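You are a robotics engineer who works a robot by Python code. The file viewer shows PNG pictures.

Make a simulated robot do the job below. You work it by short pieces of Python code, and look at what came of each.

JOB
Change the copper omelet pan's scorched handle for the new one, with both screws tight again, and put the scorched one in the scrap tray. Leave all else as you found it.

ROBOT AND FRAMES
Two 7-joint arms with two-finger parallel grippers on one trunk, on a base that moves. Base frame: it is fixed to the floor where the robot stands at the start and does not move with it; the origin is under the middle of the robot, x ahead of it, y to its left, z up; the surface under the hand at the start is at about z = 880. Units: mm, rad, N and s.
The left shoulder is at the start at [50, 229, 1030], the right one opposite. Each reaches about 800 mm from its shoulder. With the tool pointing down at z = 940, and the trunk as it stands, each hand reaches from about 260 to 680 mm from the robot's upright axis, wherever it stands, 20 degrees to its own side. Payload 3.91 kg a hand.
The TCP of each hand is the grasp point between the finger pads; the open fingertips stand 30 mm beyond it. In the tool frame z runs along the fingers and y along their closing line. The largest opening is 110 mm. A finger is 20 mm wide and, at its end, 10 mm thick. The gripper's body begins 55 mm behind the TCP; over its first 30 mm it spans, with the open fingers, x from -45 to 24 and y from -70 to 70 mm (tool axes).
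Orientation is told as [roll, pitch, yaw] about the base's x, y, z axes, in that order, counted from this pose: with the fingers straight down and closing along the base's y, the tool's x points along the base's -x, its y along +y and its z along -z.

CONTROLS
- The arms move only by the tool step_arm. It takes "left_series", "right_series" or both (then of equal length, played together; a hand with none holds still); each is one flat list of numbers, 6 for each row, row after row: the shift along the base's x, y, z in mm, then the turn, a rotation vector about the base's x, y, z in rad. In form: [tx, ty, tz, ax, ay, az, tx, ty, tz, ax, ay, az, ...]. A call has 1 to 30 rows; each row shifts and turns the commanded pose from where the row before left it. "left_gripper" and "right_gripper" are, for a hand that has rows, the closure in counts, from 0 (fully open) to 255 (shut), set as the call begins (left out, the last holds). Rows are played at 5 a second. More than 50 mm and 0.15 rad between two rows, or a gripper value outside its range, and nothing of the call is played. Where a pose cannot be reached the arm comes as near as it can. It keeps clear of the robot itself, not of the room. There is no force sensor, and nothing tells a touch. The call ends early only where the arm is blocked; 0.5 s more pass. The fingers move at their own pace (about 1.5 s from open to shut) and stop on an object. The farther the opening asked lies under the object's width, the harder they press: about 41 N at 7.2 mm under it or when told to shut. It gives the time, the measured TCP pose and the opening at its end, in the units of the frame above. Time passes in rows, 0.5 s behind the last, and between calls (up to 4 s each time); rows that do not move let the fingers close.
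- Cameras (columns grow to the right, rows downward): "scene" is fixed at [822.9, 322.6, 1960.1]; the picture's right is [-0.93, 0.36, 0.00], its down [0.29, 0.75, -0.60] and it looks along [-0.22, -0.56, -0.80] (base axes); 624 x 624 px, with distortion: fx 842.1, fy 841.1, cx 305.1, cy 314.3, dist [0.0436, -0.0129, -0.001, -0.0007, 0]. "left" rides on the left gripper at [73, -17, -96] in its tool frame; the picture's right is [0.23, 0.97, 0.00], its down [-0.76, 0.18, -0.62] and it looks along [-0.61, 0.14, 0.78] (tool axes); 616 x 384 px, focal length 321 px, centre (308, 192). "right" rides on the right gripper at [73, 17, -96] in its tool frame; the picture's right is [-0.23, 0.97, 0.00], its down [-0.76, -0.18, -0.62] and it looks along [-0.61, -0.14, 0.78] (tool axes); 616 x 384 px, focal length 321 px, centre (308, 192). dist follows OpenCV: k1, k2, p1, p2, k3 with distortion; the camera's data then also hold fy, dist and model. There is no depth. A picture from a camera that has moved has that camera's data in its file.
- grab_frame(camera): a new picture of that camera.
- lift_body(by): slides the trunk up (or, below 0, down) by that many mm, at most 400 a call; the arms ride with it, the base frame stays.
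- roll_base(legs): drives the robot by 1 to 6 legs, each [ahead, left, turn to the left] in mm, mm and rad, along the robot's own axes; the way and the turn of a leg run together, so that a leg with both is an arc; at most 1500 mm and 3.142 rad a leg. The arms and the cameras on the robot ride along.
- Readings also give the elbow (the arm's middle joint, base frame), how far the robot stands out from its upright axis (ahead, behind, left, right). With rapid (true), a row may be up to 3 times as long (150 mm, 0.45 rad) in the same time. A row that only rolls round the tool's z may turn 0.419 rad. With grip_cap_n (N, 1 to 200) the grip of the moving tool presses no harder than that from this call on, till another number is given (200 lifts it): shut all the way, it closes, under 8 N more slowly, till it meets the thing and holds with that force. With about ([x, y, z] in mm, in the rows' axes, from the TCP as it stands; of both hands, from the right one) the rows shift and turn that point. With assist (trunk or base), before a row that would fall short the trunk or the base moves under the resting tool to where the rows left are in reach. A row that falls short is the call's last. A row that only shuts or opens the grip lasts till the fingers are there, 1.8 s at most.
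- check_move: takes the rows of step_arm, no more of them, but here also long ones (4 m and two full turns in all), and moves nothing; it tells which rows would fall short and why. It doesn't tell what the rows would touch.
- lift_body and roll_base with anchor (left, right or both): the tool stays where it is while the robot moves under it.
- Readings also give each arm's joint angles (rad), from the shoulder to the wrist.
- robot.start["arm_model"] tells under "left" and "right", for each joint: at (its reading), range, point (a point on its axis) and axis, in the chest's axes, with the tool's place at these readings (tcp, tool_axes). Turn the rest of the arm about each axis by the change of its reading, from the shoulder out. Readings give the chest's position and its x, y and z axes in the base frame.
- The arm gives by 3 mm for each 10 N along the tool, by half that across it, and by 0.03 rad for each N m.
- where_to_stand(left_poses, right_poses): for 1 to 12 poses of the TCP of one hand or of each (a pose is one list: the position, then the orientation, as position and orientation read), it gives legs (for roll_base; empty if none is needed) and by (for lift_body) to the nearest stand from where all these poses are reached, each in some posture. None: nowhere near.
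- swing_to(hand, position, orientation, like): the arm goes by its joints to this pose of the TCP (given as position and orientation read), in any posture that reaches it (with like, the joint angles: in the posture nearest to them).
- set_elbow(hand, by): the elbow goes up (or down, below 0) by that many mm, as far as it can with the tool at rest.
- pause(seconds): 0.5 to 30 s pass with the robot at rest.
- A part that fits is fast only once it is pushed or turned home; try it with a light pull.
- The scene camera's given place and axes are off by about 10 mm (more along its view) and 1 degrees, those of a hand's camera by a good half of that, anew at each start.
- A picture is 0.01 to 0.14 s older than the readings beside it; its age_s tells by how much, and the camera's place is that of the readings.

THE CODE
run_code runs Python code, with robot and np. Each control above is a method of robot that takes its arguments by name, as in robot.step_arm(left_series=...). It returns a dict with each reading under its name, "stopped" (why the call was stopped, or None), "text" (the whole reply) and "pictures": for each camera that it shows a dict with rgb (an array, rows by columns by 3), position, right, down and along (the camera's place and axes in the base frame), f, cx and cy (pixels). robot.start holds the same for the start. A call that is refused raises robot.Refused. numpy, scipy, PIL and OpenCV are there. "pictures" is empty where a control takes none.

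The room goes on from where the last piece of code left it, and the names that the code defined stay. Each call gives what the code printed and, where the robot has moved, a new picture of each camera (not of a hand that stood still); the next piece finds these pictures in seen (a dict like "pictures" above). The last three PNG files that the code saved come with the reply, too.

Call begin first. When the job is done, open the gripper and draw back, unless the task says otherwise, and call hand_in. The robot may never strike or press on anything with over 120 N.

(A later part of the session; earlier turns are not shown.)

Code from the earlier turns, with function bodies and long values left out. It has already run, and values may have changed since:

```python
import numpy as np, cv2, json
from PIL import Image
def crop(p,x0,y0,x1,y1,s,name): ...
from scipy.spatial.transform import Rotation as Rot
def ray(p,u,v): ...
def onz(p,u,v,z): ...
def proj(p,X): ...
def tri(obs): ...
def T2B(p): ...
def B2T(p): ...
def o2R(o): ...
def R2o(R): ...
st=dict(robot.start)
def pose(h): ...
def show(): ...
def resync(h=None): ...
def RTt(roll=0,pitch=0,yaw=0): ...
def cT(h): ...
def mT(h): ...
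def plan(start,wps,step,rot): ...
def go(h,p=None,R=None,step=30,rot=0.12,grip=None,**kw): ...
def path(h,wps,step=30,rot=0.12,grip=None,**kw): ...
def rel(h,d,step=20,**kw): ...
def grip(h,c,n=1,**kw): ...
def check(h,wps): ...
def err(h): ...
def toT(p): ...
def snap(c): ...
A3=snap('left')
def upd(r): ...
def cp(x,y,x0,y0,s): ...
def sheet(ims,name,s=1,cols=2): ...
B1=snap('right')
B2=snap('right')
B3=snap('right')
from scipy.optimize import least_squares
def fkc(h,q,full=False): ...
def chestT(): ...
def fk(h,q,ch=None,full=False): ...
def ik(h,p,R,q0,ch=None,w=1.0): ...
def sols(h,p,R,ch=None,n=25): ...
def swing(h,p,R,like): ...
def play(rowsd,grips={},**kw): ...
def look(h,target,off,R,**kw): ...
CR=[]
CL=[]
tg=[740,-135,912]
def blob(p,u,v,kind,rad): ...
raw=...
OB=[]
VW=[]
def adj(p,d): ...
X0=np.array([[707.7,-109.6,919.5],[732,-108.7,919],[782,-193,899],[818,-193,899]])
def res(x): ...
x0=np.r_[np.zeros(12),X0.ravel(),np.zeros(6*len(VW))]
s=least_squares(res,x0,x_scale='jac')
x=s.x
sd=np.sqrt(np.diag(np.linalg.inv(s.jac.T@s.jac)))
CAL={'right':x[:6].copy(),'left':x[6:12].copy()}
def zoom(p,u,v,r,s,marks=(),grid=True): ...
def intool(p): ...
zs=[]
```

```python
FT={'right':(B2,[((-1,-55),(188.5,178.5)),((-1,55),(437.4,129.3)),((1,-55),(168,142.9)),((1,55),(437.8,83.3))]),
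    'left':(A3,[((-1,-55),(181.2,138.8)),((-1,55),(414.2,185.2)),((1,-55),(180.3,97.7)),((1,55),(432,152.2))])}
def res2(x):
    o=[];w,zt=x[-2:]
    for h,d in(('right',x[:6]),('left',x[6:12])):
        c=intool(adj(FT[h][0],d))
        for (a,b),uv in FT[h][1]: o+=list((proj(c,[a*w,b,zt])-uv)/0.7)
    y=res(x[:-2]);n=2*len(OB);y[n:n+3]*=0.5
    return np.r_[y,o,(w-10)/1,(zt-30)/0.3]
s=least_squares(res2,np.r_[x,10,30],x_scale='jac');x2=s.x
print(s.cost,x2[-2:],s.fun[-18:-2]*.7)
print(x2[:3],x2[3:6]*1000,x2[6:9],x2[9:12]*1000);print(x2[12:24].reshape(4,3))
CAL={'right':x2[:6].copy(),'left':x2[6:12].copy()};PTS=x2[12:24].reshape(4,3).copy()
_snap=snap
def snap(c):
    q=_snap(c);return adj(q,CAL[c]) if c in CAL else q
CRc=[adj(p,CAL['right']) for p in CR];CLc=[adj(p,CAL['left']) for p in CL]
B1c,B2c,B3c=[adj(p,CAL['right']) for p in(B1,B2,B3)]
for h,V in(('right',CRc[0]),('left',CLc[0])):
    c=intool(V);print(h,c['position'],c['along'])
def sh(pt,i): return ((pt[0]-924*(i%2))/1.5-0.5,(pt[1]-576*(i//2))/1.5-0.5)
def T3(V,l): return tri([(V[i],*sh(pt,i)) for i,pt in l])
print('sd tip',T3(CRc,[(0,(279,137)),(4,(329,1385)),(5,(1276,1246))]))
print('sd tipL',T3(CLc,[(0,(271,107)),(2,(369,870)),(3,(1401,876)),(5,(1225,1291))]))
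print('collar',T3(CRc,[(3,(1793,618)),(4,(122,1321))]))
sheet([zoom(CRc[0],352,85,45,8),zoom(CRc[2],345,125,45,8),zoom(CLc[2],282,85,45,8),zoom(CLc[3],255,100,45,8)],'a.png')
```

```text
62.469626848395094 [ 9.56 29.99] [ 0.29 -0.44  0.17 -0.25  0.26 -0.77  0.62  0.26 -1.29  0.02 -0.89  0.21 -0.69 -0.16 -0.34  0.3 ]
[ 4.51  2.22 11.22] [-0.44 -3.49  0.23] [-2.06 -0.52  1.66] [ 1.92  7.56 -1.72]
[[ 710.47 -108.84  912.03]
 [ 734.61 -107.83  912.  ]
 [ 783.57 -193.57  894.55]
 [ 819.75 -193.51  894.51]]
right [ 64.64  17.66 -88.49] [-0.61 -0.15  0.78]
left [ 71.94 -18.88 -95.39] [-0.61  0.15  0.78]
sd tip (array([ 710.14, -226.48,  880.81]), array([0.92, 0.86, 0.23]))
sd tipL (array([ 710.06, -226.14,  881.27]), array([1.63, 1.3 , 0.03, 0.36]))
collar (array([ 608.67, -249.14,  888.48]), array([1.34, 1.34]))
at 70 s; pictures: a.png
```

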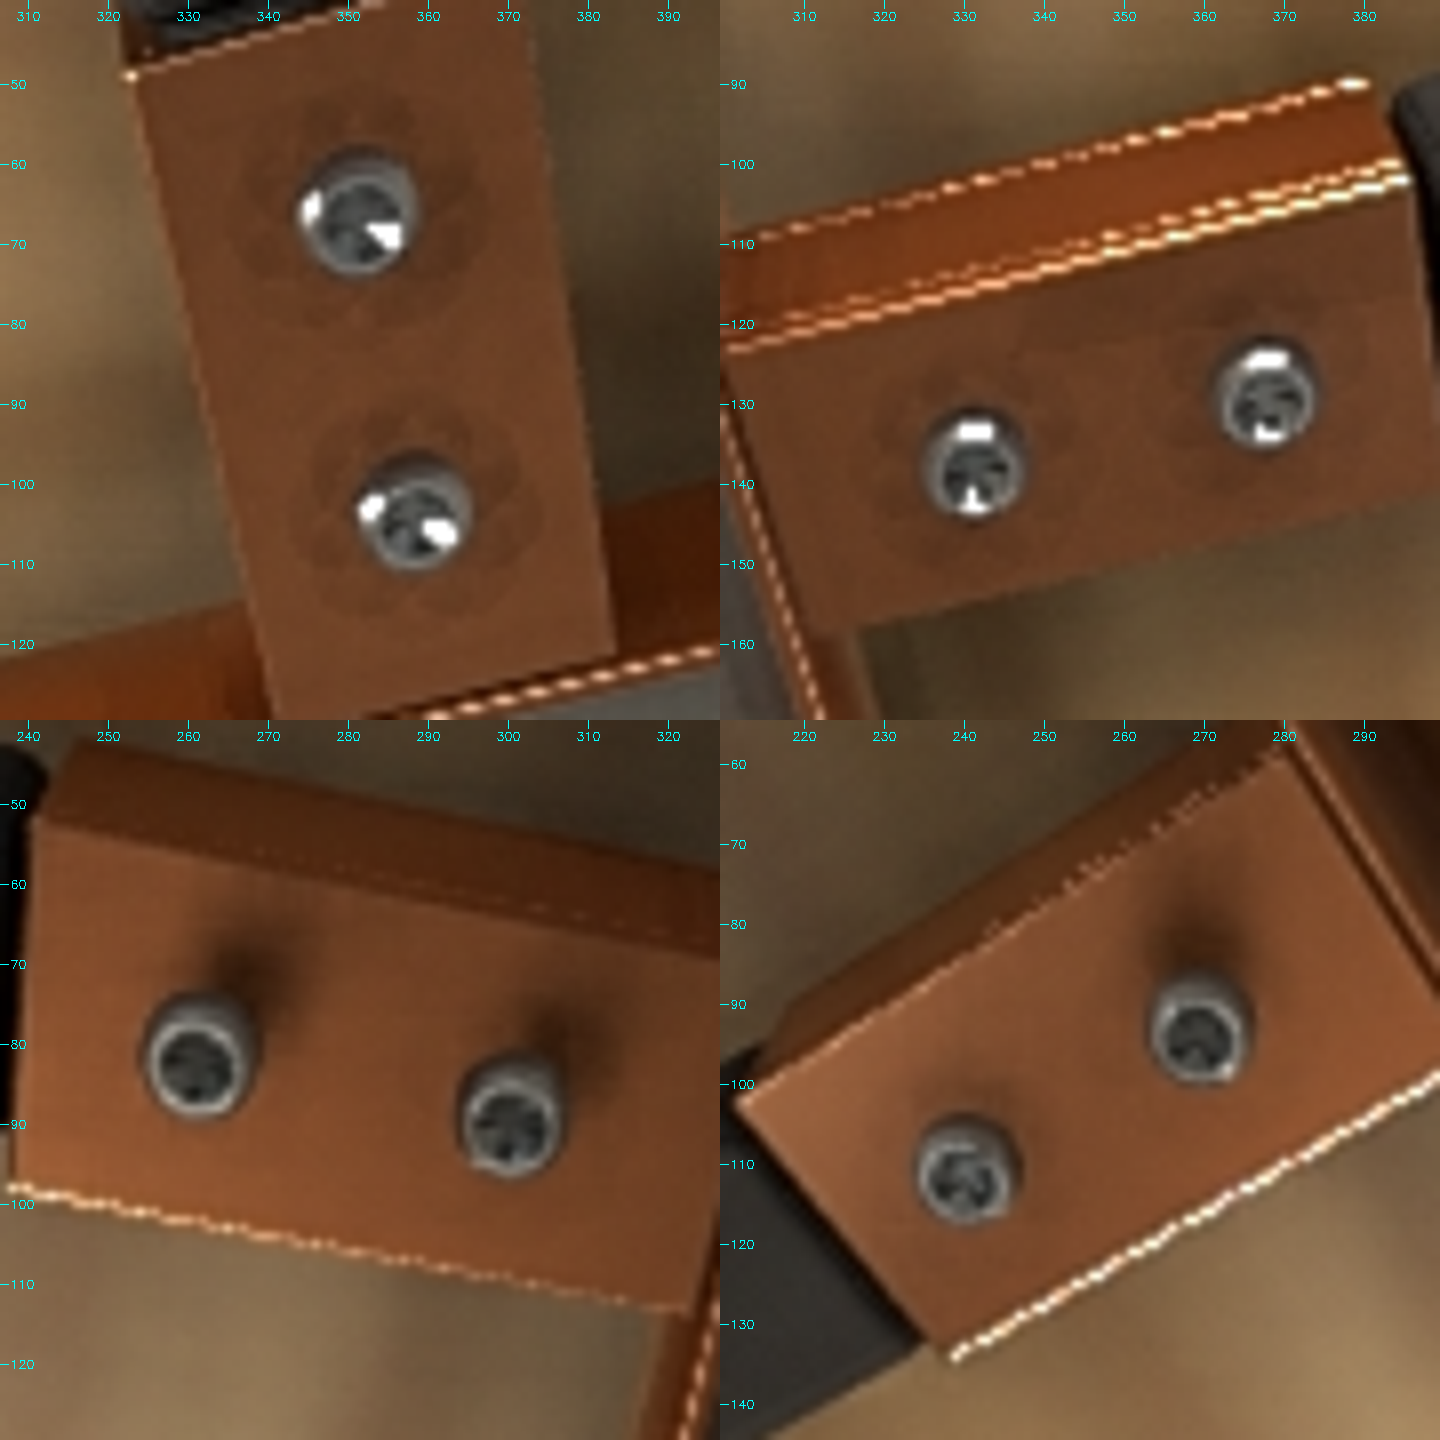

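```python
def rect(p,o,ex,ey,xr,yr,s,grid=10,lab=20):
    # view of the plane o+x*ex+y*ey ; x to the right, y down
    xs=np.arange(xr[0],xr[1],1/s)+.5/s;ys=np.arange(yr[0],yr[1],1/s)+.5/s
    P=np.array(o,float)+xs[None,:,None]*np.array(ex,float)+ys[:,None,None]*np.array(ey,float)
    d=P-p['position'];z=d@p['along'];x=(d@p['right'])/z;y=(d@p['down'])/z
    if p.get('dist') is not None:
        k1,k2,p1,p2,k3=p['dist'];r2=x*x+y*y;f=1+k1*r2+k2*r2*r2
        x,y=x*f+2*p1*x*y+p2*(r2+2*x*x),y*f+p1*(r2+2*y*y)+2*p2*x*y
    im=cv2.remap(p['rgb'],(p['cx']+p['f']*x).astype('f4'),(p['cy']+p.get('fy',p['f'])*y).astype('f4'),cv2.INTER_CUBIC)
    if grid:
        for k in range(int(np.ceil(xr[0]/grid))*grid,int(xr[1]),grid):
            X=int((k-xr[0])*s);cv2.line(im,(X,0),(X,7),(0,255,255),1)
            if k%lab==0: cv2.putText(im,str(k),(X-12,19),0,0.38,(0,255,255),1)
            for l in range(int(np.ceil(yr[0]/grid))*grid,int(yr[1]),grid):
                Y=int((l-yr[0])*s);im[max(Y-1,0):Y+1,max(X-1,0):X+1]=(0,255,0)
        for l in range(int(np.ceil(yr[0]/grid))*grid,int(yr[1]),grid):
            Y=int((l-yr[0])*s);cv2.line(im,(0,Y),(7,Y),(0,255,255),1)
            if l%lab==0: cv2.putText(im,str(l),(9,Y+4),0,0.38,(0,255,255),1)
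    return im
def top(p,z,ur,vr,s,**k): return rect(p,[0,0,z],[1,0,0],[0,1,0],ur,vr,s,**k)   # u to the right, v downward (mirror view)
def unit(v): v=np.array(v,float);return v/np.linalg.norm(v)
go('left',[600,-60,1080],RTt());
D1=look('left',[570,-250,893],(-25,0,150),RTt(0,0,-0.9))
D2=look('left',[570,-250,893],(-25,0,150),RTt(0,0,-1.35));show()
tip=np.array([710.1,-226.3,881]);ax=unit(tip-[608.7,-249.1,888.5]);sy=unit(np.cross([0,0,1],ax))
sheet([rect(p,tip,ax,sy,(-240,10),(-35,35),6) for p in(B2c,D1,D2)],'a.png',cols=1)
```

```text
left T [ 565.16 -227.44 1042.7 ] rpyT [0.002, 0.0, -1.347] open 110.1 q [1.709, -0.325, -1.482, 1.131, 1.67, -1.667, 0.119] elbT [ 516.13   67.77 1200.9 ]
right T [ 559.36 -379.38 1103.4 ] rpyT [-0.001, 0.005, -0.0] open 110.1 q [2.098, 1.248, -1.742, 1.969, 1.855, -1.813, 0.74] elbT [ 331.9  -558.89 1216.5 ]
t 76.0 baseT [178.75 -42.82] 0.002 chest [152.5, -103.7, 1162.3] out [456.0, 295.0, 295.0, 581.0]
at 76 s; pictures: scene, left, a.png
```

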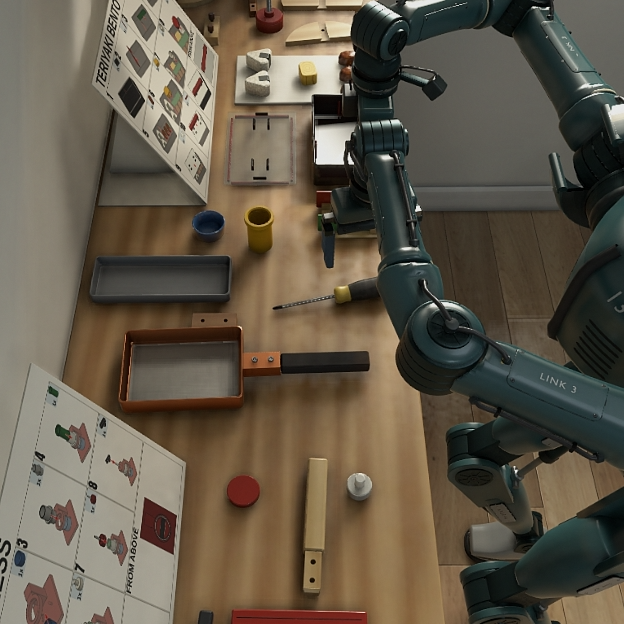

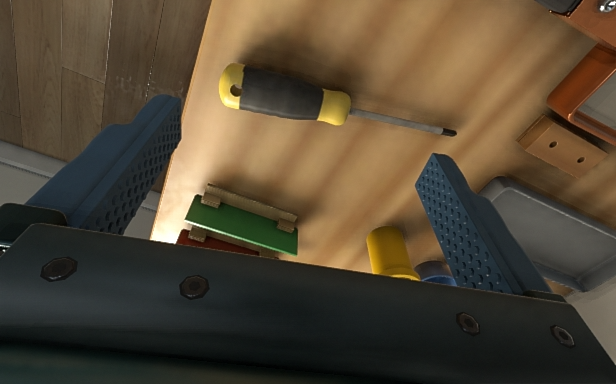

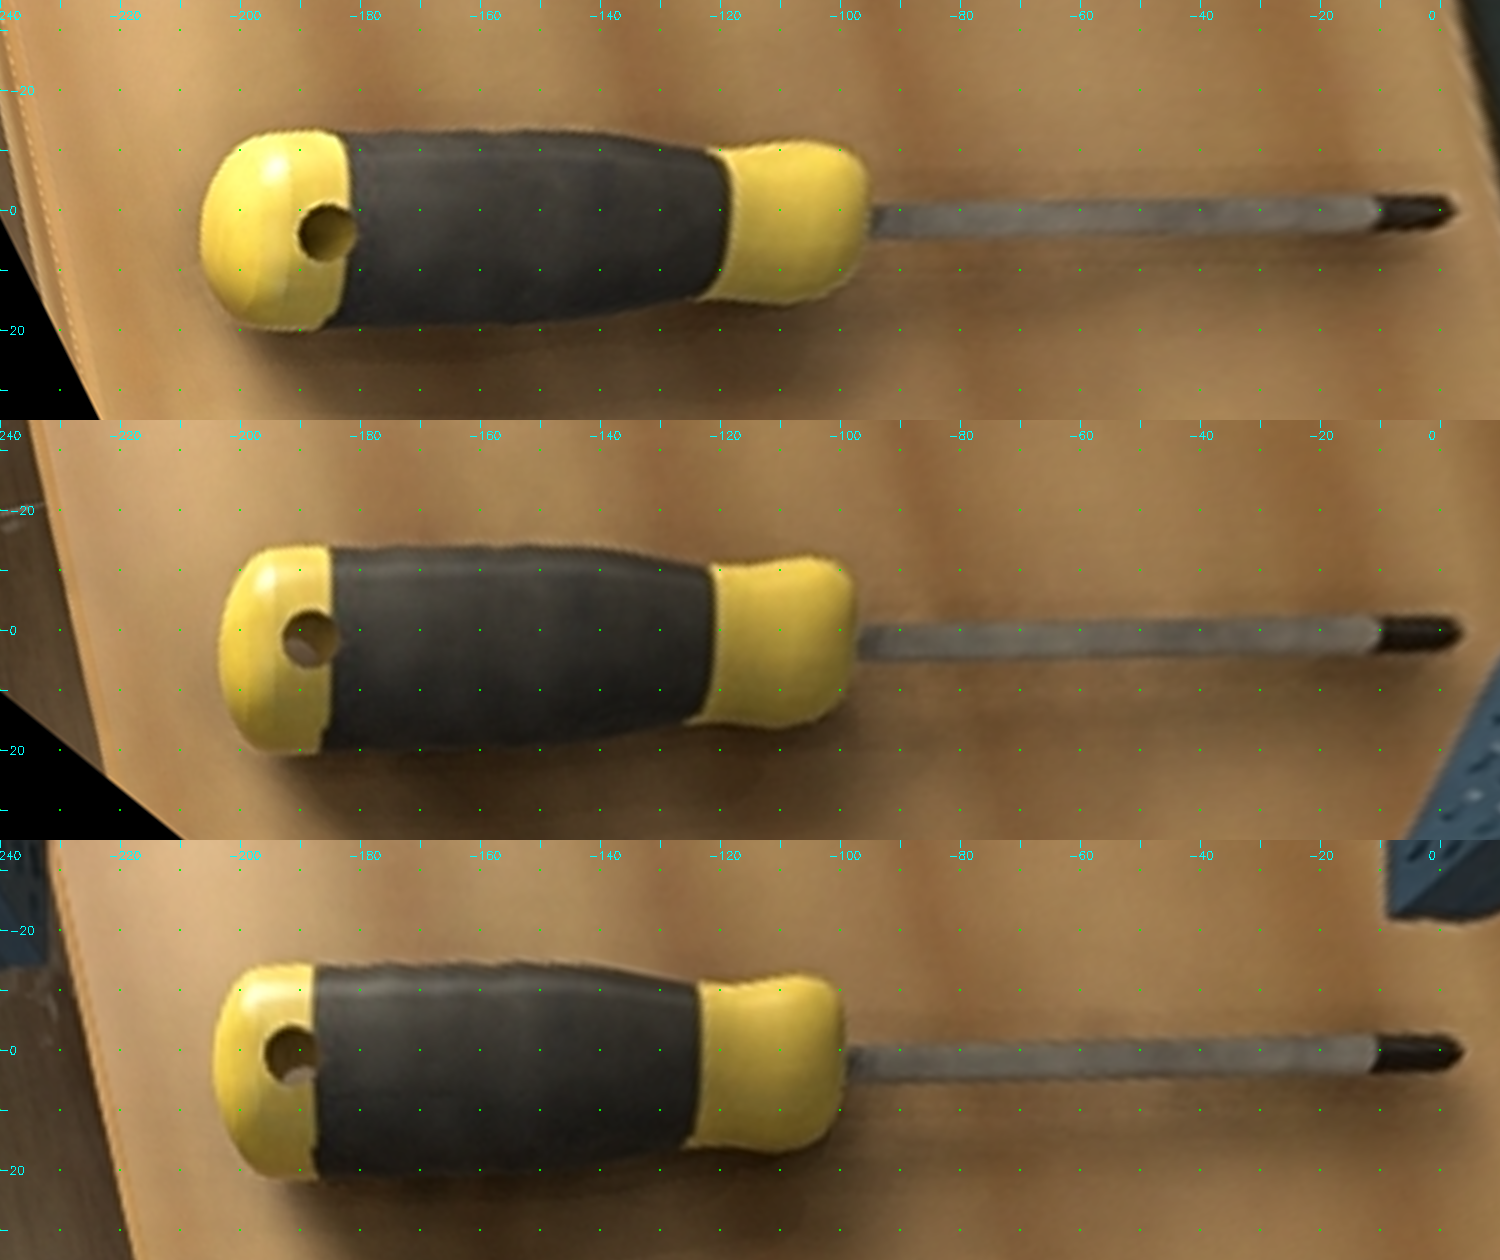

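```python
go('right',[520,-480,1150],RTt())
SD_TIP=tip+3*ax+0.3*sy; SD_YAW=0.205; SD_PIT=0.09
axs=Rot.from_euler('yz',[SD_PIT,SD_YAW]).apply([1,0,0])
RG=RTt(0,SD_PIT,SD_YAW)
SD_G=SD_TIP-118*axs;print(SD_G)
PG=SD_G-RG[:,2]*21;print(PG)
go('left',PG-RG[:,2]*70,RG,grip=100)
go('left',PG-RG[:,2]*35,RG,step=15);upd(robot.pause(seconds=0.5));show();print(err('left'))
E=snap('left')
crop(E,158,0,458,260,3,'b.png')
Image.fromarray(rect(E,SD_TIP,axs,np.cross([0,0,1],axs),(-220,10),(-40,40),6)).save('a.png')
```

```text
[ 597.89 -249.27  891.39]
[ 599.74 -248.89  912.3 ]
  >> left hand out of reach, approached as far as the arm can: row 9 (row 9: joint 2 at its end (1 is at the shoulder); short by 5.0 mm and 0.087 rad)
  >> left hand out of reach, approached as far as the arm can: row 1 (row 1: joint 2 at its end (1 is at the shoulder); short by 5.0 mm and 0.052 rad)
left T [ 593.63 -239.14  998.4 ] rpyT [-0.02, 0.056, -0.299] open 67.0 q [1.67, -0.41, -1.607, 0.888, 1.747, -1.585, 0.998] elbT [ 502.29   46.4  1187.5 ]
right T [ 520.02 -481.03 1148.7 ] rpyT [-0.001, 0.005, -0.0] open 110.1 q [2.67, 1.424, -2.171, 1.841, 1.85, -2.007, 0.433] elbT [ 266.66 -578.61 1210.5 ]
t 80.6 baseT [178.75 -42.82] 0.002 chest [150.9, -103.7, 1158.9] out [469.0, 295.0, 296.0, 594.0]
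(array([0.06, 0.13, 0.1 ]), [-0.0012, -0.0007, -0.0009])
at 81 s; pictures: scene, right, left, b.png, a.png
```

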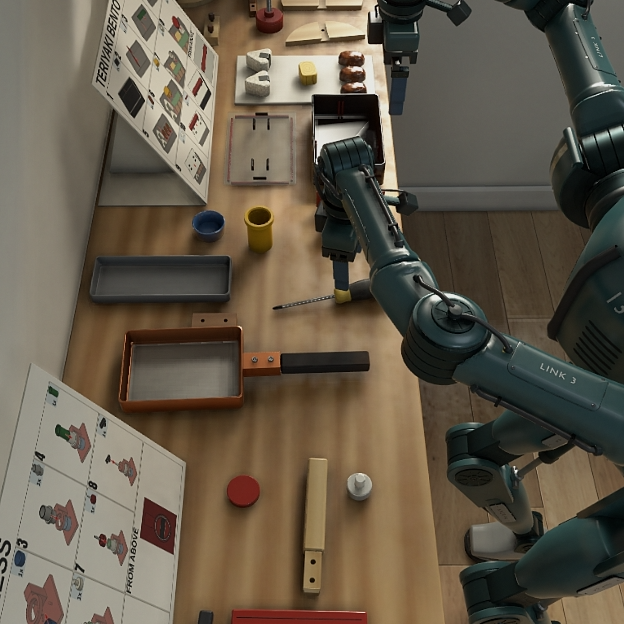

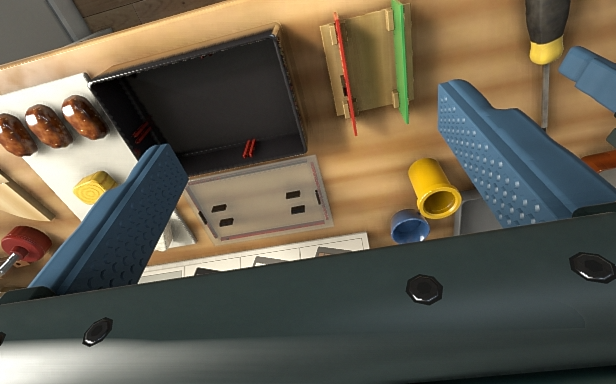

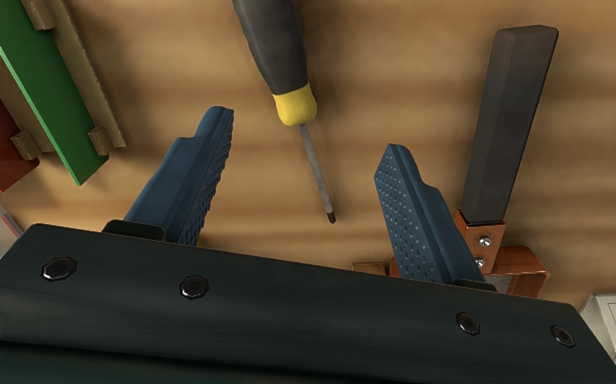

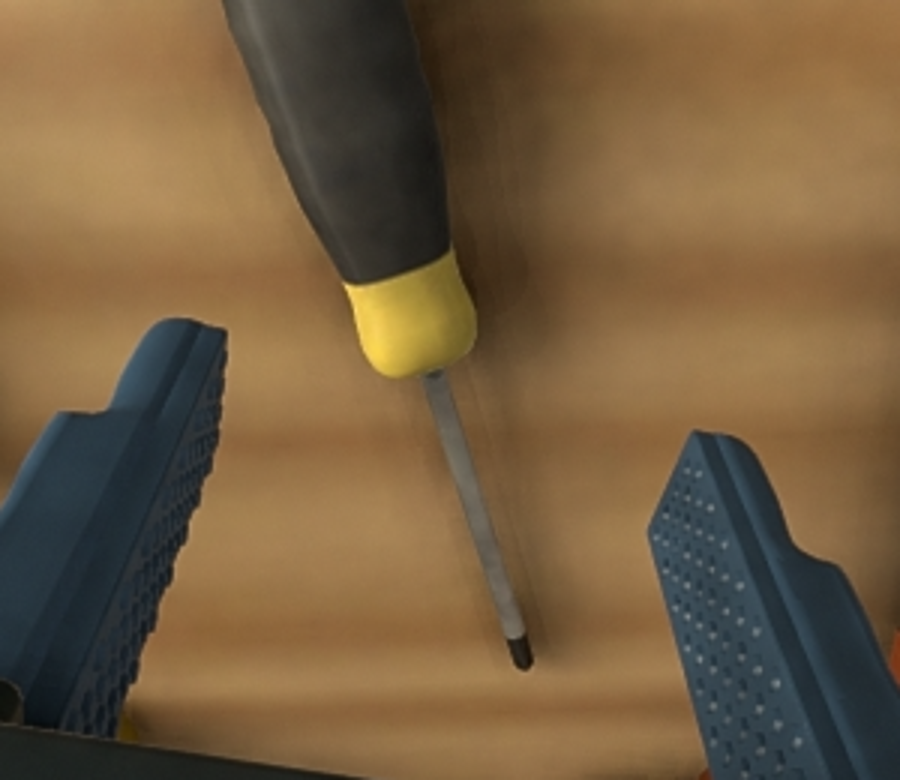

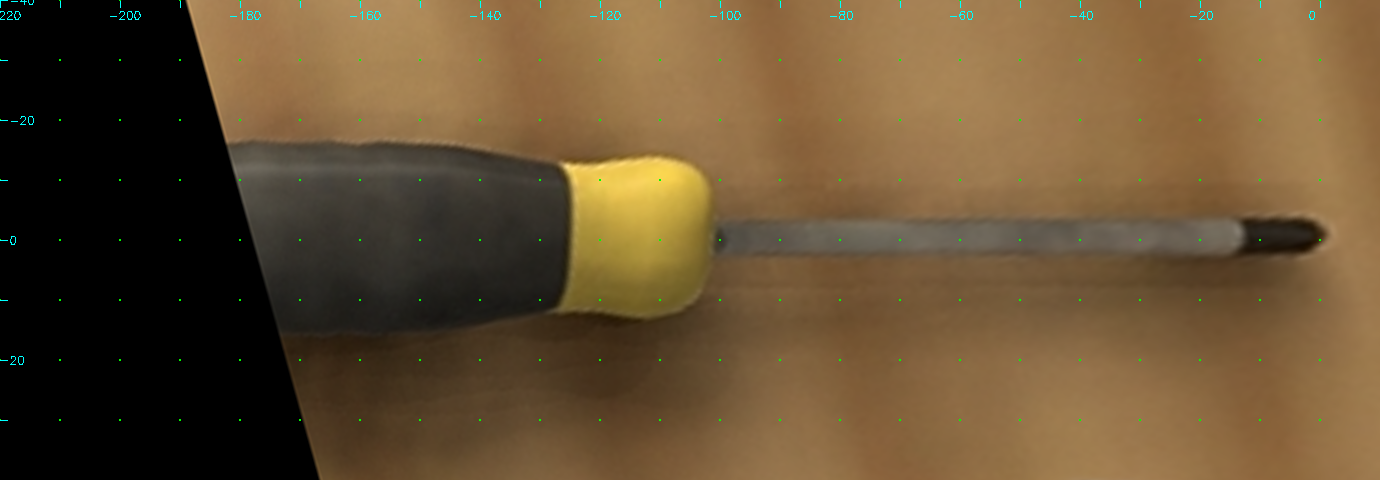

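```python
go('left',[594,-150,1040],RG)
r=upd(robot.roll_base(legs=[[0,-100,0]]));resync()
def settle(h,p,R,n=2,tol=0.5,**kw):
    # go, then correct by the measured error (free air only)
    go(h,p,R,**kw)
    for i in range(n):
        pm,Rm=mT(h);e=np.array(p)-pm;er=Rot.from_matrix(R@Rm.T).as_rotvec()
        if np.linalg.norm(e)<tol and np.linalg.norm(er)<0.003: break
        if np.linalg.norm(e)>8: print('far off',e);break
        c,C=cT(h);go(h,c+e,Rot.from_rotvec(er).as_matrix()@C)
    pm,Rm=mT(h);return np.array(p)-pm,np.round(Rot.from_matrix(R@Rm.T).as_rotvec(),4).tolist()
PG=PG+[0,-0.5,0]
go('left',PG-RG[:,2]*90,RG)
print(settle('left',PG-RG[:,2]*35,RG,step=15));show()
E=snap('left');print(proj(E,SD_G),proj(E,SD_TIP))
```

```text
(array([ 1.05, -1.36,  0.46]), [-0.0003, -0.0082, 0.0052])
left T [ 601.77 -247.39  946.7 ] rpyT [0.002, 0.098, 0.2] open 67.0 q [1.597, -0.077, -1.686, 1.278, 1.728, -1.471, 1.543] elbT [ 536.66   42.28 1166.1 ]
right T [ 519.04 -580.06 1151.5 ] rpyT [-0.002, 0.003, 0.0] open 110.1 q [2.67, 1.424, -2.171, 1.841, 1.85, -2.007, 0.433] elbT [ 267.25 -675.87 1212.  ]
t 87.0 baseT [ 180.1  -141.83] -0.003 chest [117.0, -195.6, 1159.8] out [486.0, 295.0, 295.0, 594.0]
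[306.48 120.54] [269.36 267.  ]
at 87 s; pictures: scene, right, left
```

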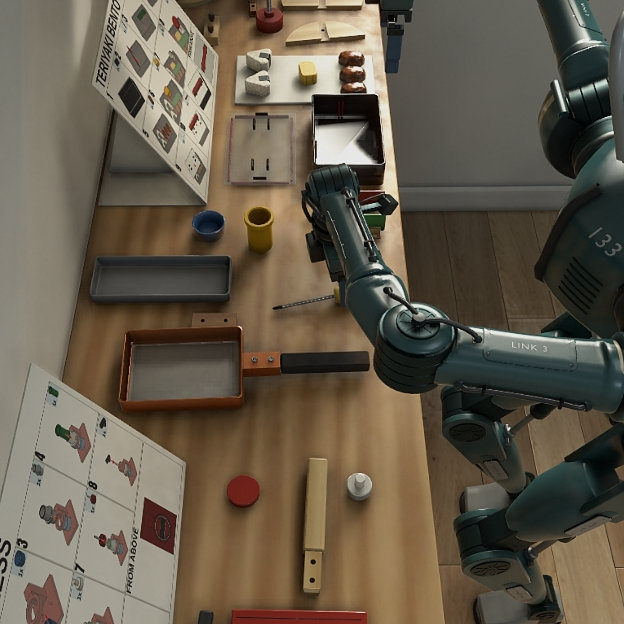

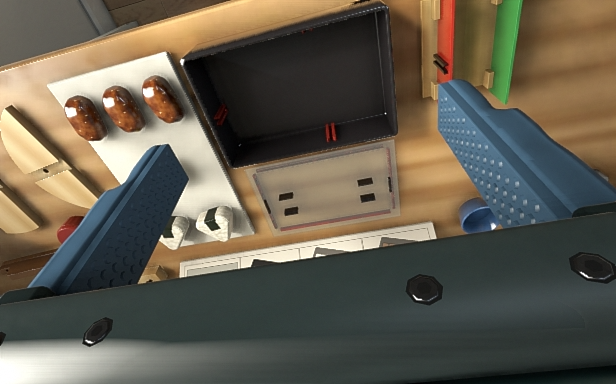

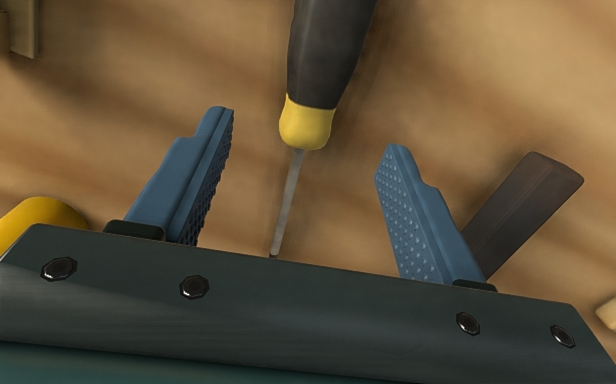

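```python
e=PG-RG[:,2]*35-mT('left')[0]
rel('left',RG[:,2]*34.5+e*[1,1,1],step=8);show()
grip('left',255,n=8);show()
SD_PICK=mT('left');E0=snap('left')
rel('left',[0,0,25],step=6);E1=snap('left')
rel('left',[0,0,70],step=20);show();E2=snap('left')
sheet([E0,E1,E2],'a.png',1.3)
```

```text
left T [ 601.47 -247.72  910.6 ] rpyT [0.002, 0.098, 0.2] open 67.0 q [1.541, -0.091, -1.74, 1.26, 1.691, -1.408, 1.538] elbT [ 537.84   36.31 1149.2 ]
right T [ 518.98 -580.19 1151.4 ] rpyT [-0.002, 0.003, 0.0] open 110.1 q [2.667, 1.429, -2.173, 1.847, 1.847, -2.004, 0.433] elbT [ 265.22 -674.18 1211.8 ]
t 88.4 baseT [ 180.1  -141.83] -0.003 chest [117.5, -196.0, 1162.6] out [485.0, 295.0, 295.0, 594.0]
left T [ 601.88 -247.68  911.1 ] rpyT [0.002, 0.098, 0.2] open 26.3 q [1.541, -0.091, -1.738, 1.257, 1.691, -1.41, 1.536] elbT [ 537.84   36.31 1149.2 ]
right T [ 518.94 -580.09 1151.5 ] rpyT [-0.002, 0.003, 0.0] open 110.1 q [2.667, 1.429, -2.173, 1.847, 1.847, -2.004, 0.433] elbT [ 265.22 -674.18 1211.8 ]
t 90.8 baseT [ 180.1  -141.83] -0.003 chest [117.5, -196.0, 1162.6] out [485.0, 295.0, 295.0, 594.0]
left T [ 601.43 -248.48 1008.  ] rpyT [0.002, 0.098, 0.2] open 26.3 q [1.703, -0.072, -1.62, 1.286, 1.812, -1.557, 1.553] elbT [ 533.68   46.5  1198.6 ]
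right T [ 519.07 -580.15 1151.6 ] rpyT [-0.002, 0.003, 0.0] open 110.1 q [2.669, 1.426, -2.171, 1.843, 1.848, -2.005, 0.433] elbT [ 267.71 -676.23 1210.1 ]
t 93.6 baseT [ 180.1  -141.83] -0.003 chest [117.4, -195.5, 1159.3] out [483.0, 295.0, 295.0, 594.0]
at 94 s; pictures: scene, left, a.png
```

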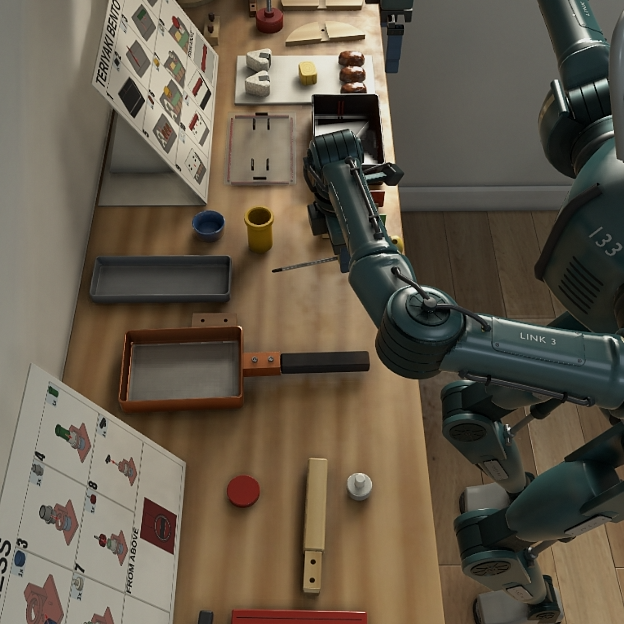

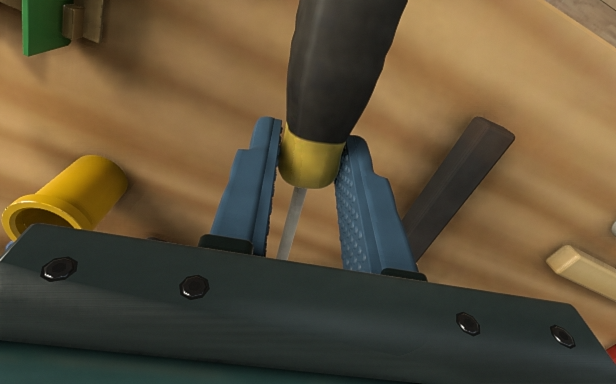

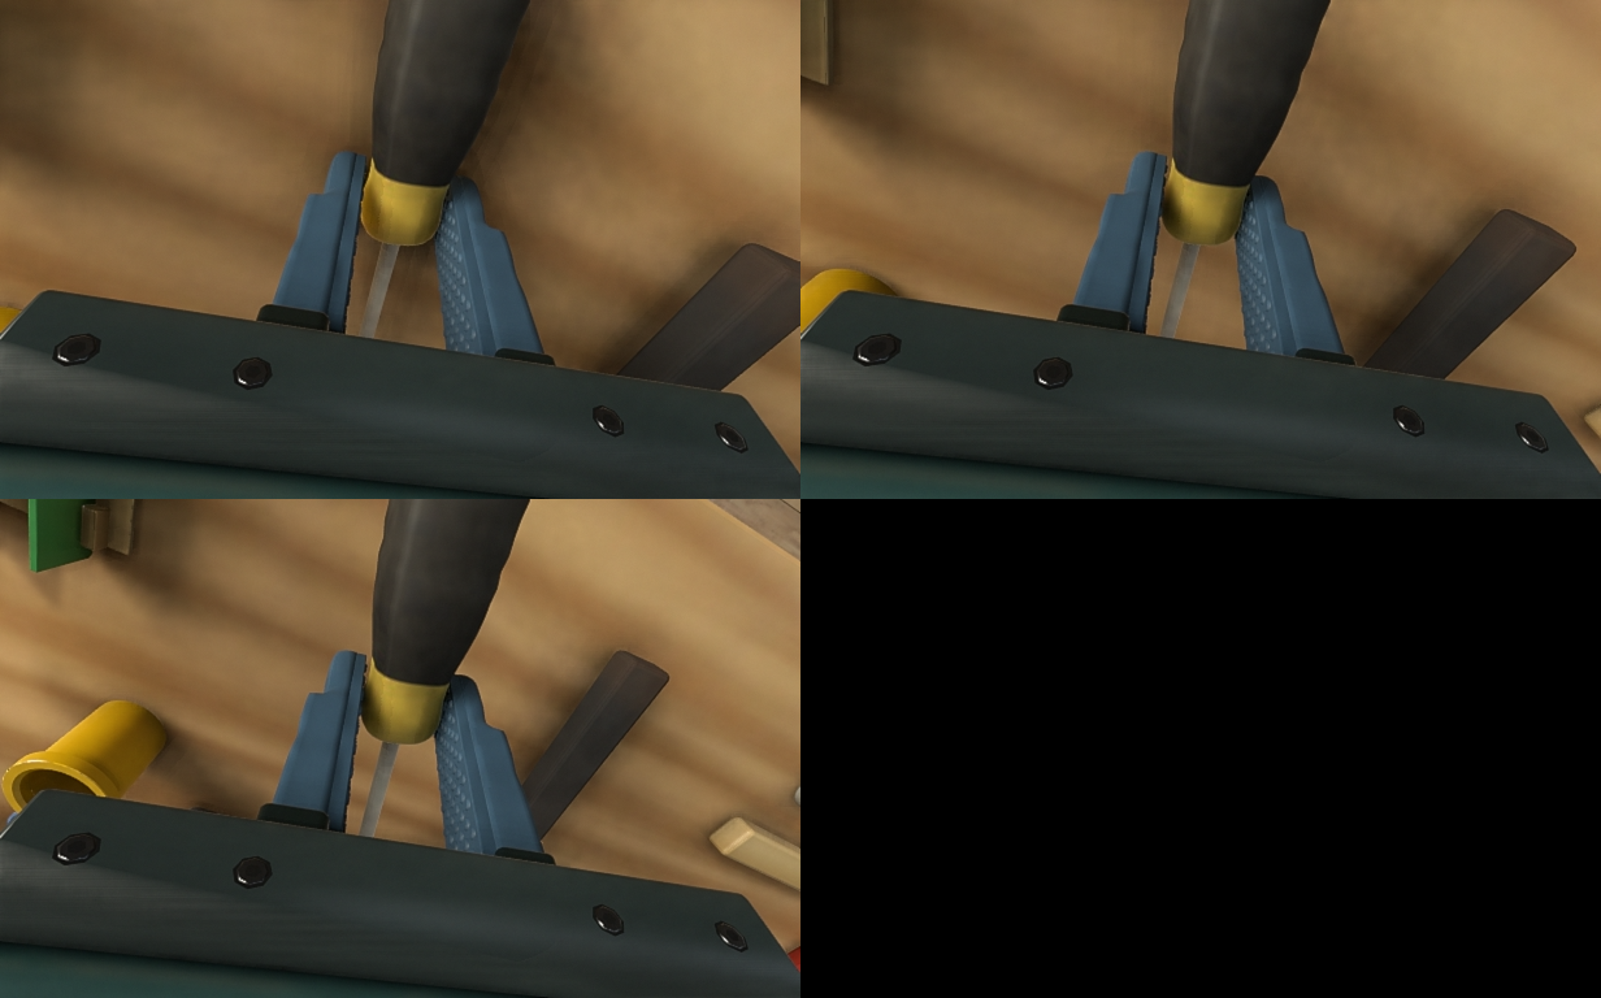

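```python
def Rzx(z,x):
    z=unit(z);x=unit(np.array(x,float)-z*(z@np.array(x,float)));return np.c_[x,np.cross(z,x),z]
psi=-1.2
RH=Rzx([np.cos(psi),np.sin(psi),0],[0,0,1]);PH=np.array([650,-190,1085.])
def trace(h,wps,n=6,ch=None,q=None,start=None):
    q=np.array(st[h+'_joint angles']) if q is None else q;p,R=start or cT(h)
    for (p2,R2) in wps:
        rv=Rot.from_matrix(R2@R.T).as_rotvec()
        for i in range(1,n+1):
            q,e=ik(h,p+(np.array(p2)-p)*i/n,Rot.from_rotvec(rv*i/n).as_matrix()@R,q,ch)
        p,R=np.array(p2,float),R2;print(q,round(e,1),'elbow',fk(h,q,ch,True)[2][3])
    return q
W=[([610,-200,1085.],RG),(PH,RH)]
trace('left',W);print(check('left',W))
```

```text
[ 1.82  0.06 -1.53  1.35  1.9  -1.68  1.52] 0.0 elbow [ 529.77   85.75 1237.78]
[ 1.38  0.69 -1.59  1.96  2.22  0.11  2.31] 0.0 elbow [ 477.24  268.12 1110.93]
every row is in reach
at 94 s; pictures: scene
```

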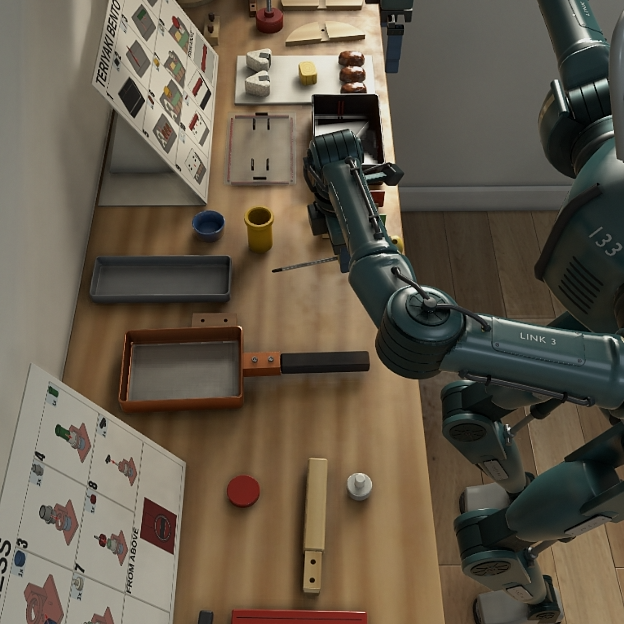

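```python
psi=-1.65
RH=Rzx([np.cos(psi),np.sin(psi),0],[0,0,1]);PH=np.array([630,-190,1075.])
W=[([610,-200,1075.],RG),(PH,RH)]
trace('left',W);print(check('left',W))
path('left',W,rot=0.1);show()
```

```text
[ 1.81  0.06 -1.54  1.36  1.89 -1.66  1.52] 0.0 elbow [ 530.97   86.79 1233.02]
[ 1.03  0.56 -1.11  1.7   2.46 -0.69  1.88] 0.0 elbow [ 466.9   236.69 1026.17]
every row is in reach
left T [ 632.37 -191.7  1075.5 ] rpyT [1.942, 1.567, -2.842] open 26.3 q [1.023, 0.557, -1.105, 1.695, 2.459, -0.684, 1.881] elbT [ 468.24  237.92 1025.  ]
right T [ 519.04 -580.06 1151.5 ] rpyT [-0.002, 0.003, 0.0] open 110.1 q [2.67, 1.424, -2.171, 1.841, 1.85, -2.007, 0.433] elbT [ 267.71 -676.23 1210.1 ]
t 98.3 baseT [ 180.1  -141.83] -0.003 chest [117.4, -195.9, 1161.6] out [516.0, 295.0, 449.0, 594.0]
at 98 s; pictures: scene, left
```

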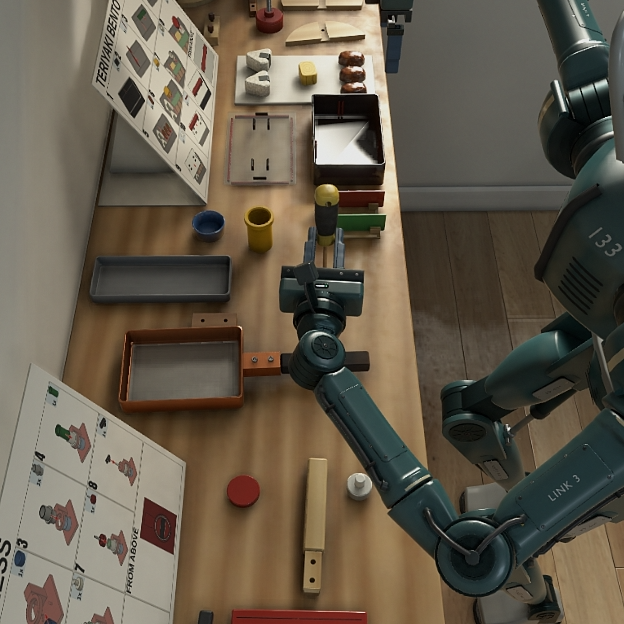

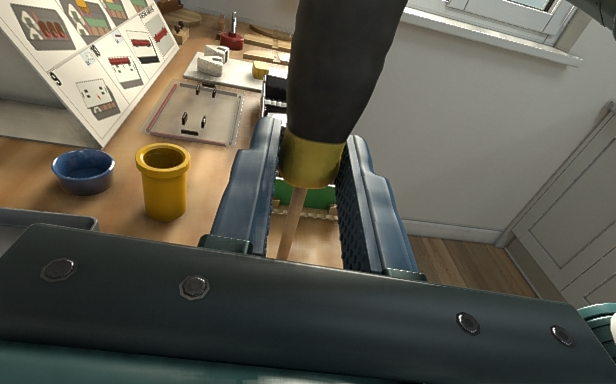

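```python
pl,Rl=mT('left');SDc=pl+Rl@[0,0,20];print(SDc)
yR=psi+np.pi
W=[([560,-380,1200.],RTt(0,0,0.7)),([SDc[0],SDc[1],1205.],RTt(0,0,yR)),([SDc[0],SDc[1],1127.],RTt(0,0,yR))]
trace('right',W);print(check('right',W))
```

```text
[ 630.93 -211.65 1075.53]
[ 2.5   0.88 -1.99  1.84  2.2  -1.74  0.19] 0.0 elbow [ 362.25 -597.47 1326.96]
[ 2.25  0.34 -1.8   1.4   2.2  -1.7  -0.47] 0.0 elbow [ 463.59 -456.54 1346.02]
[ 2.16  0.39 -1.86  1.57  2.11 -1.53 -0.4 ] 0.0 elbow [ 477.19 -469.96 1319.58]
every row is in reach
at 98 s; pictures: scene
```

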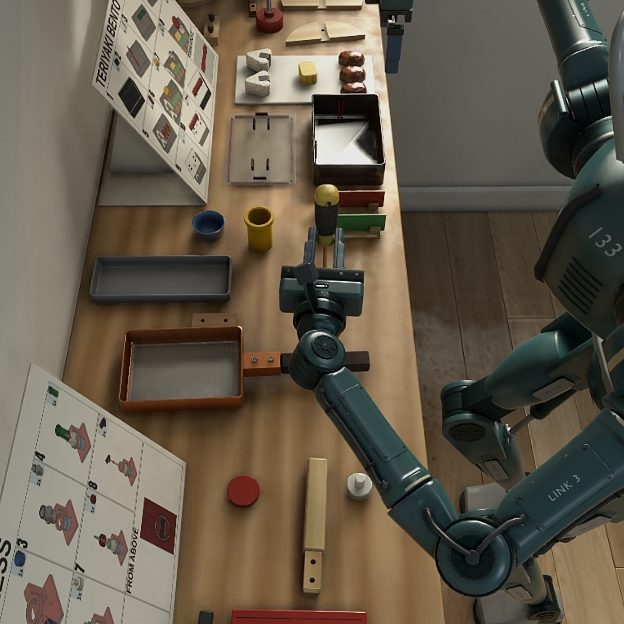

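```python
def rest(): return upd(robot.pause(seconds=0.5))
path('right',[([560,-380,1215.],RTt(0,0,0.2)),([SDc[0]-15,SDc[1],1215.],RTt(0,0,0.2))]);rest();F1=snap('right')
go('right',[SDc[0]+15,SDc[1]-5,1215.],RTt(0,0,2.7));rest();F2=snap('right')
go('right',[SDc[0],SDc[1]-15,1215.],RTt(0,0,yR));rest();F3=snap('right');show()
def side(p,o,a,xr,yr,s,**k):
    # view of the plane through the axis (o,a) that faces the camera; x along a
    a=unit(a);n=unit(np.cross(a,np.array(o)-p['position']));return rect(p,o,a,n,xr,yr,s,**k),n
ims=[]
for p in(F1,F2,F3):
    im,n=side(p,SDc,-Rl[:,0],(-110,140),(-30,30),6);ims.append(im);print(n)
sheet(ims,'a.png',cols=1)
```

```text
left T [ 632.14 -192.21 1075.1 ] rpyT [1.506, 1.567, 2.999] open 26.3 q [1.021, 0.557, -1.105, 1.693, 2.457, -0.686, 1.878] elbT [ 467.52  237.01 1025.1 ]
right T [ 632.18 -225.44 1214.4 ] rpyT [-0.004, 0.002, 1.496] open 110.1 q [2.238, 0.377, -1.756, 1.405, 2.162, -1.745, -0.475] elbT [ 466.73 -467.27 1341.1 ]
t 110.2 baseT [ 180.1  -141.83] -0.003 chest [118.1, -194.9, 1161.8] out [523.0, 295.0, 448.0, 392.0]
[-0.06 -1.    0.  ]
[ 0.6  0.8 -0. ]
[ 0.95 -0.31 -0.  ]
at 110 s; pictures: scene, right, left, a.png
```

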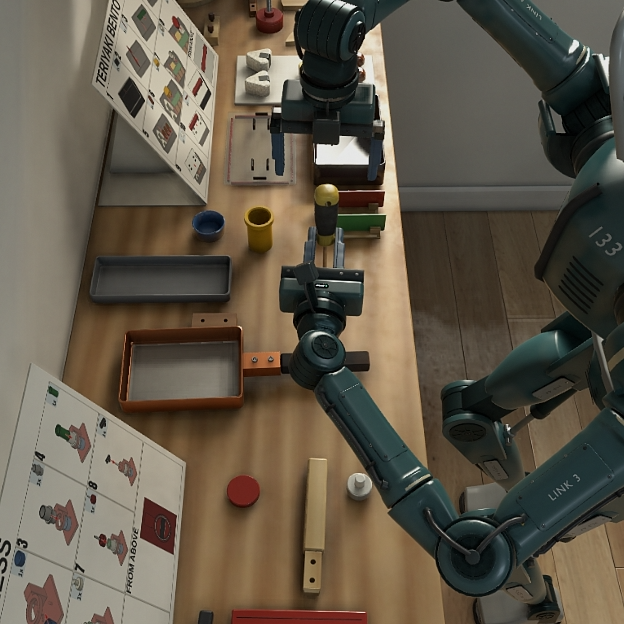

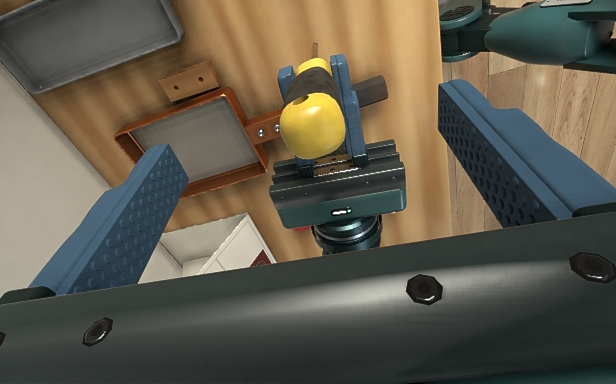

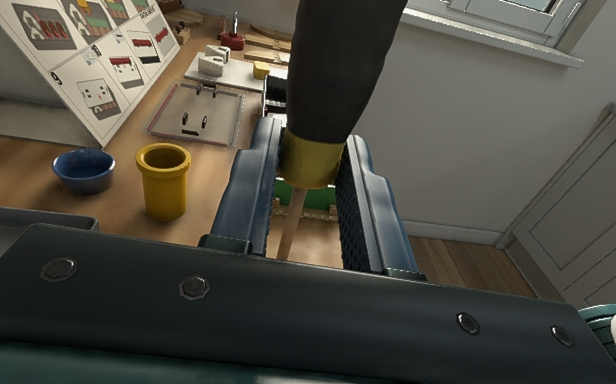

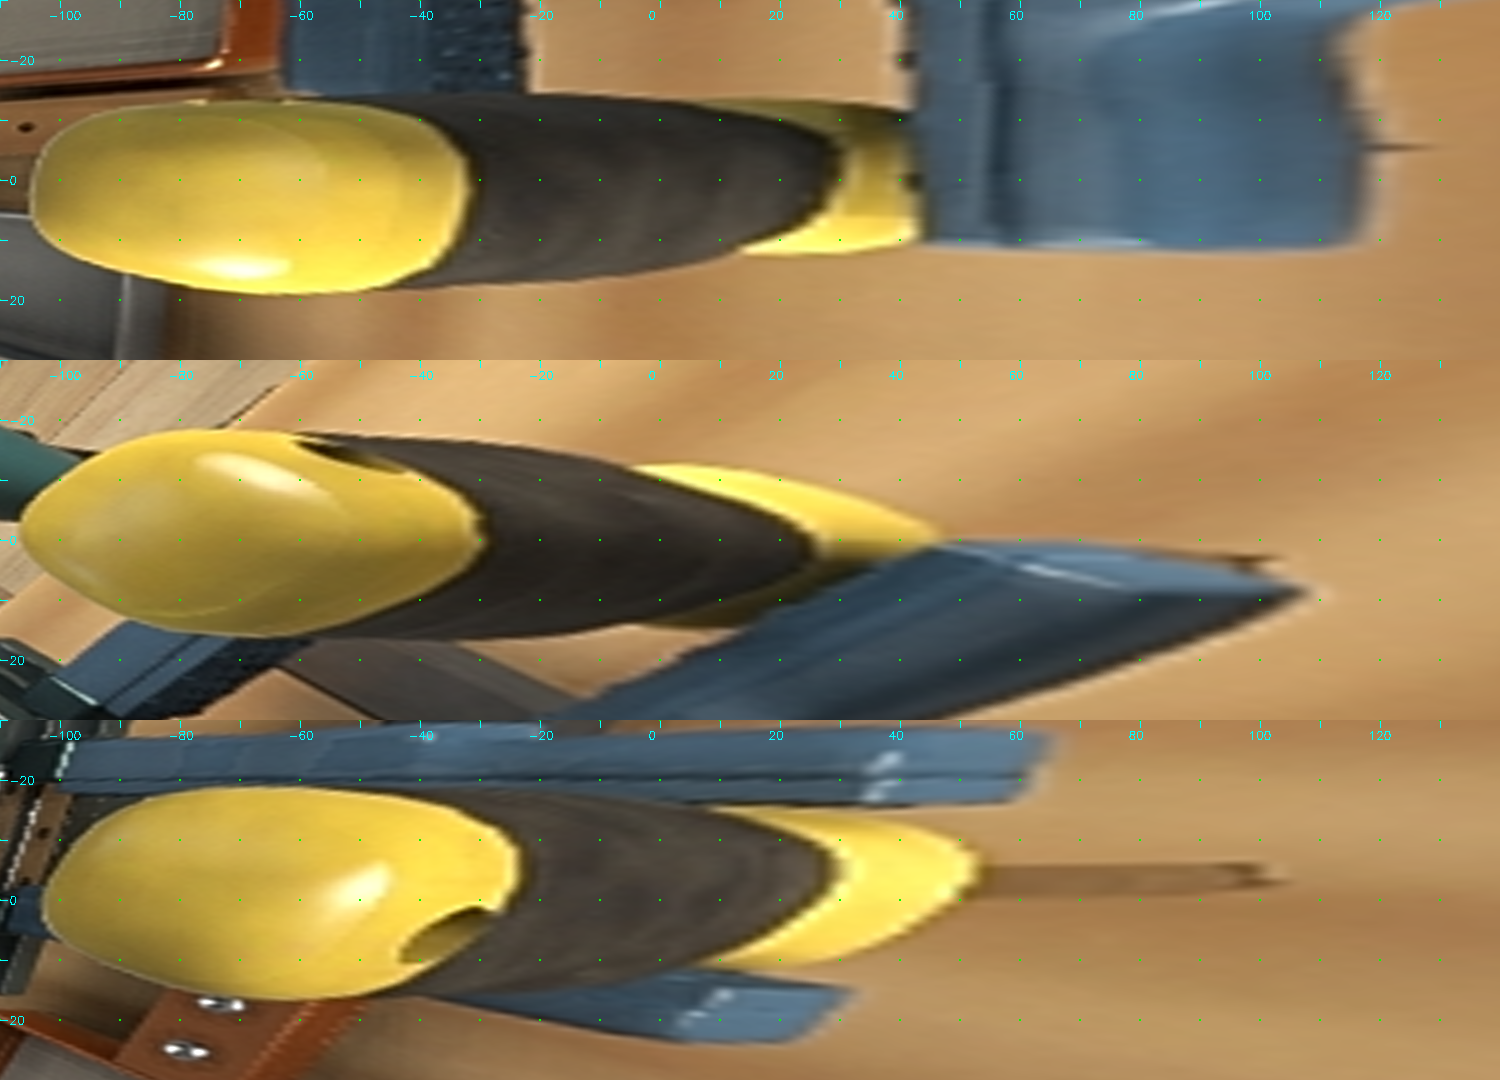

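```python
dS=unit([0,0.042,-1]);RR=Rzx(dS,-Rot.from_rotvec([0,0,yR]).apply([1,0,0]))
PR=SDc+[-2,-1.8,53]
go('right',PR-dS*85,RR,grip=110)
print(settle('right',PR,RR,step=15,n=1));rest();show()
G1=snap('right');G2=snap('left')
c=intool(G1);l=intool(G2)
mk=[proj(c,[0,0,z]) for z in(-36,0,30,60,100,169)]
sheet([zoom(G1,308,150,150,3,mk),zoom(G2,308,150,150,3,[proj(G2,mT('right')[0]+mT('right')[1]@[0,0,z]) for z in(0,20,40,60,80,100)])],'a.png')
```

```text
(array([ 1.21, -0.65, -0.57]), [0.003, 0.0021, -0.0035])
left T [ 632.14 -192.21 1075.2 ] rpyT [1.492, 1.568, 2.987] open 26.3 q [1.021, 0.557, -1.105, 1.691, 2.457, -0.686, 1.876] elbT [ 466.87  234.2  1027.4 ]
right T [ 628.25 -212.49 1128.4 ] rpyT [0.0, -0.037, 1.492] open 62.2 q [2.129, 0.424, -1.819, 1.6, 2.089, -1.524, -0.384] elbT [ 477.3  -481.98 1310.6 ]
t 113.9 baseT [ 180.1  -141.83] -0.003 chest [118.1, -194.9, 1162.0] out [516.0, 295.0, 448.0, 405.0]
at 114 s; pictures: scene, right, a.png
```

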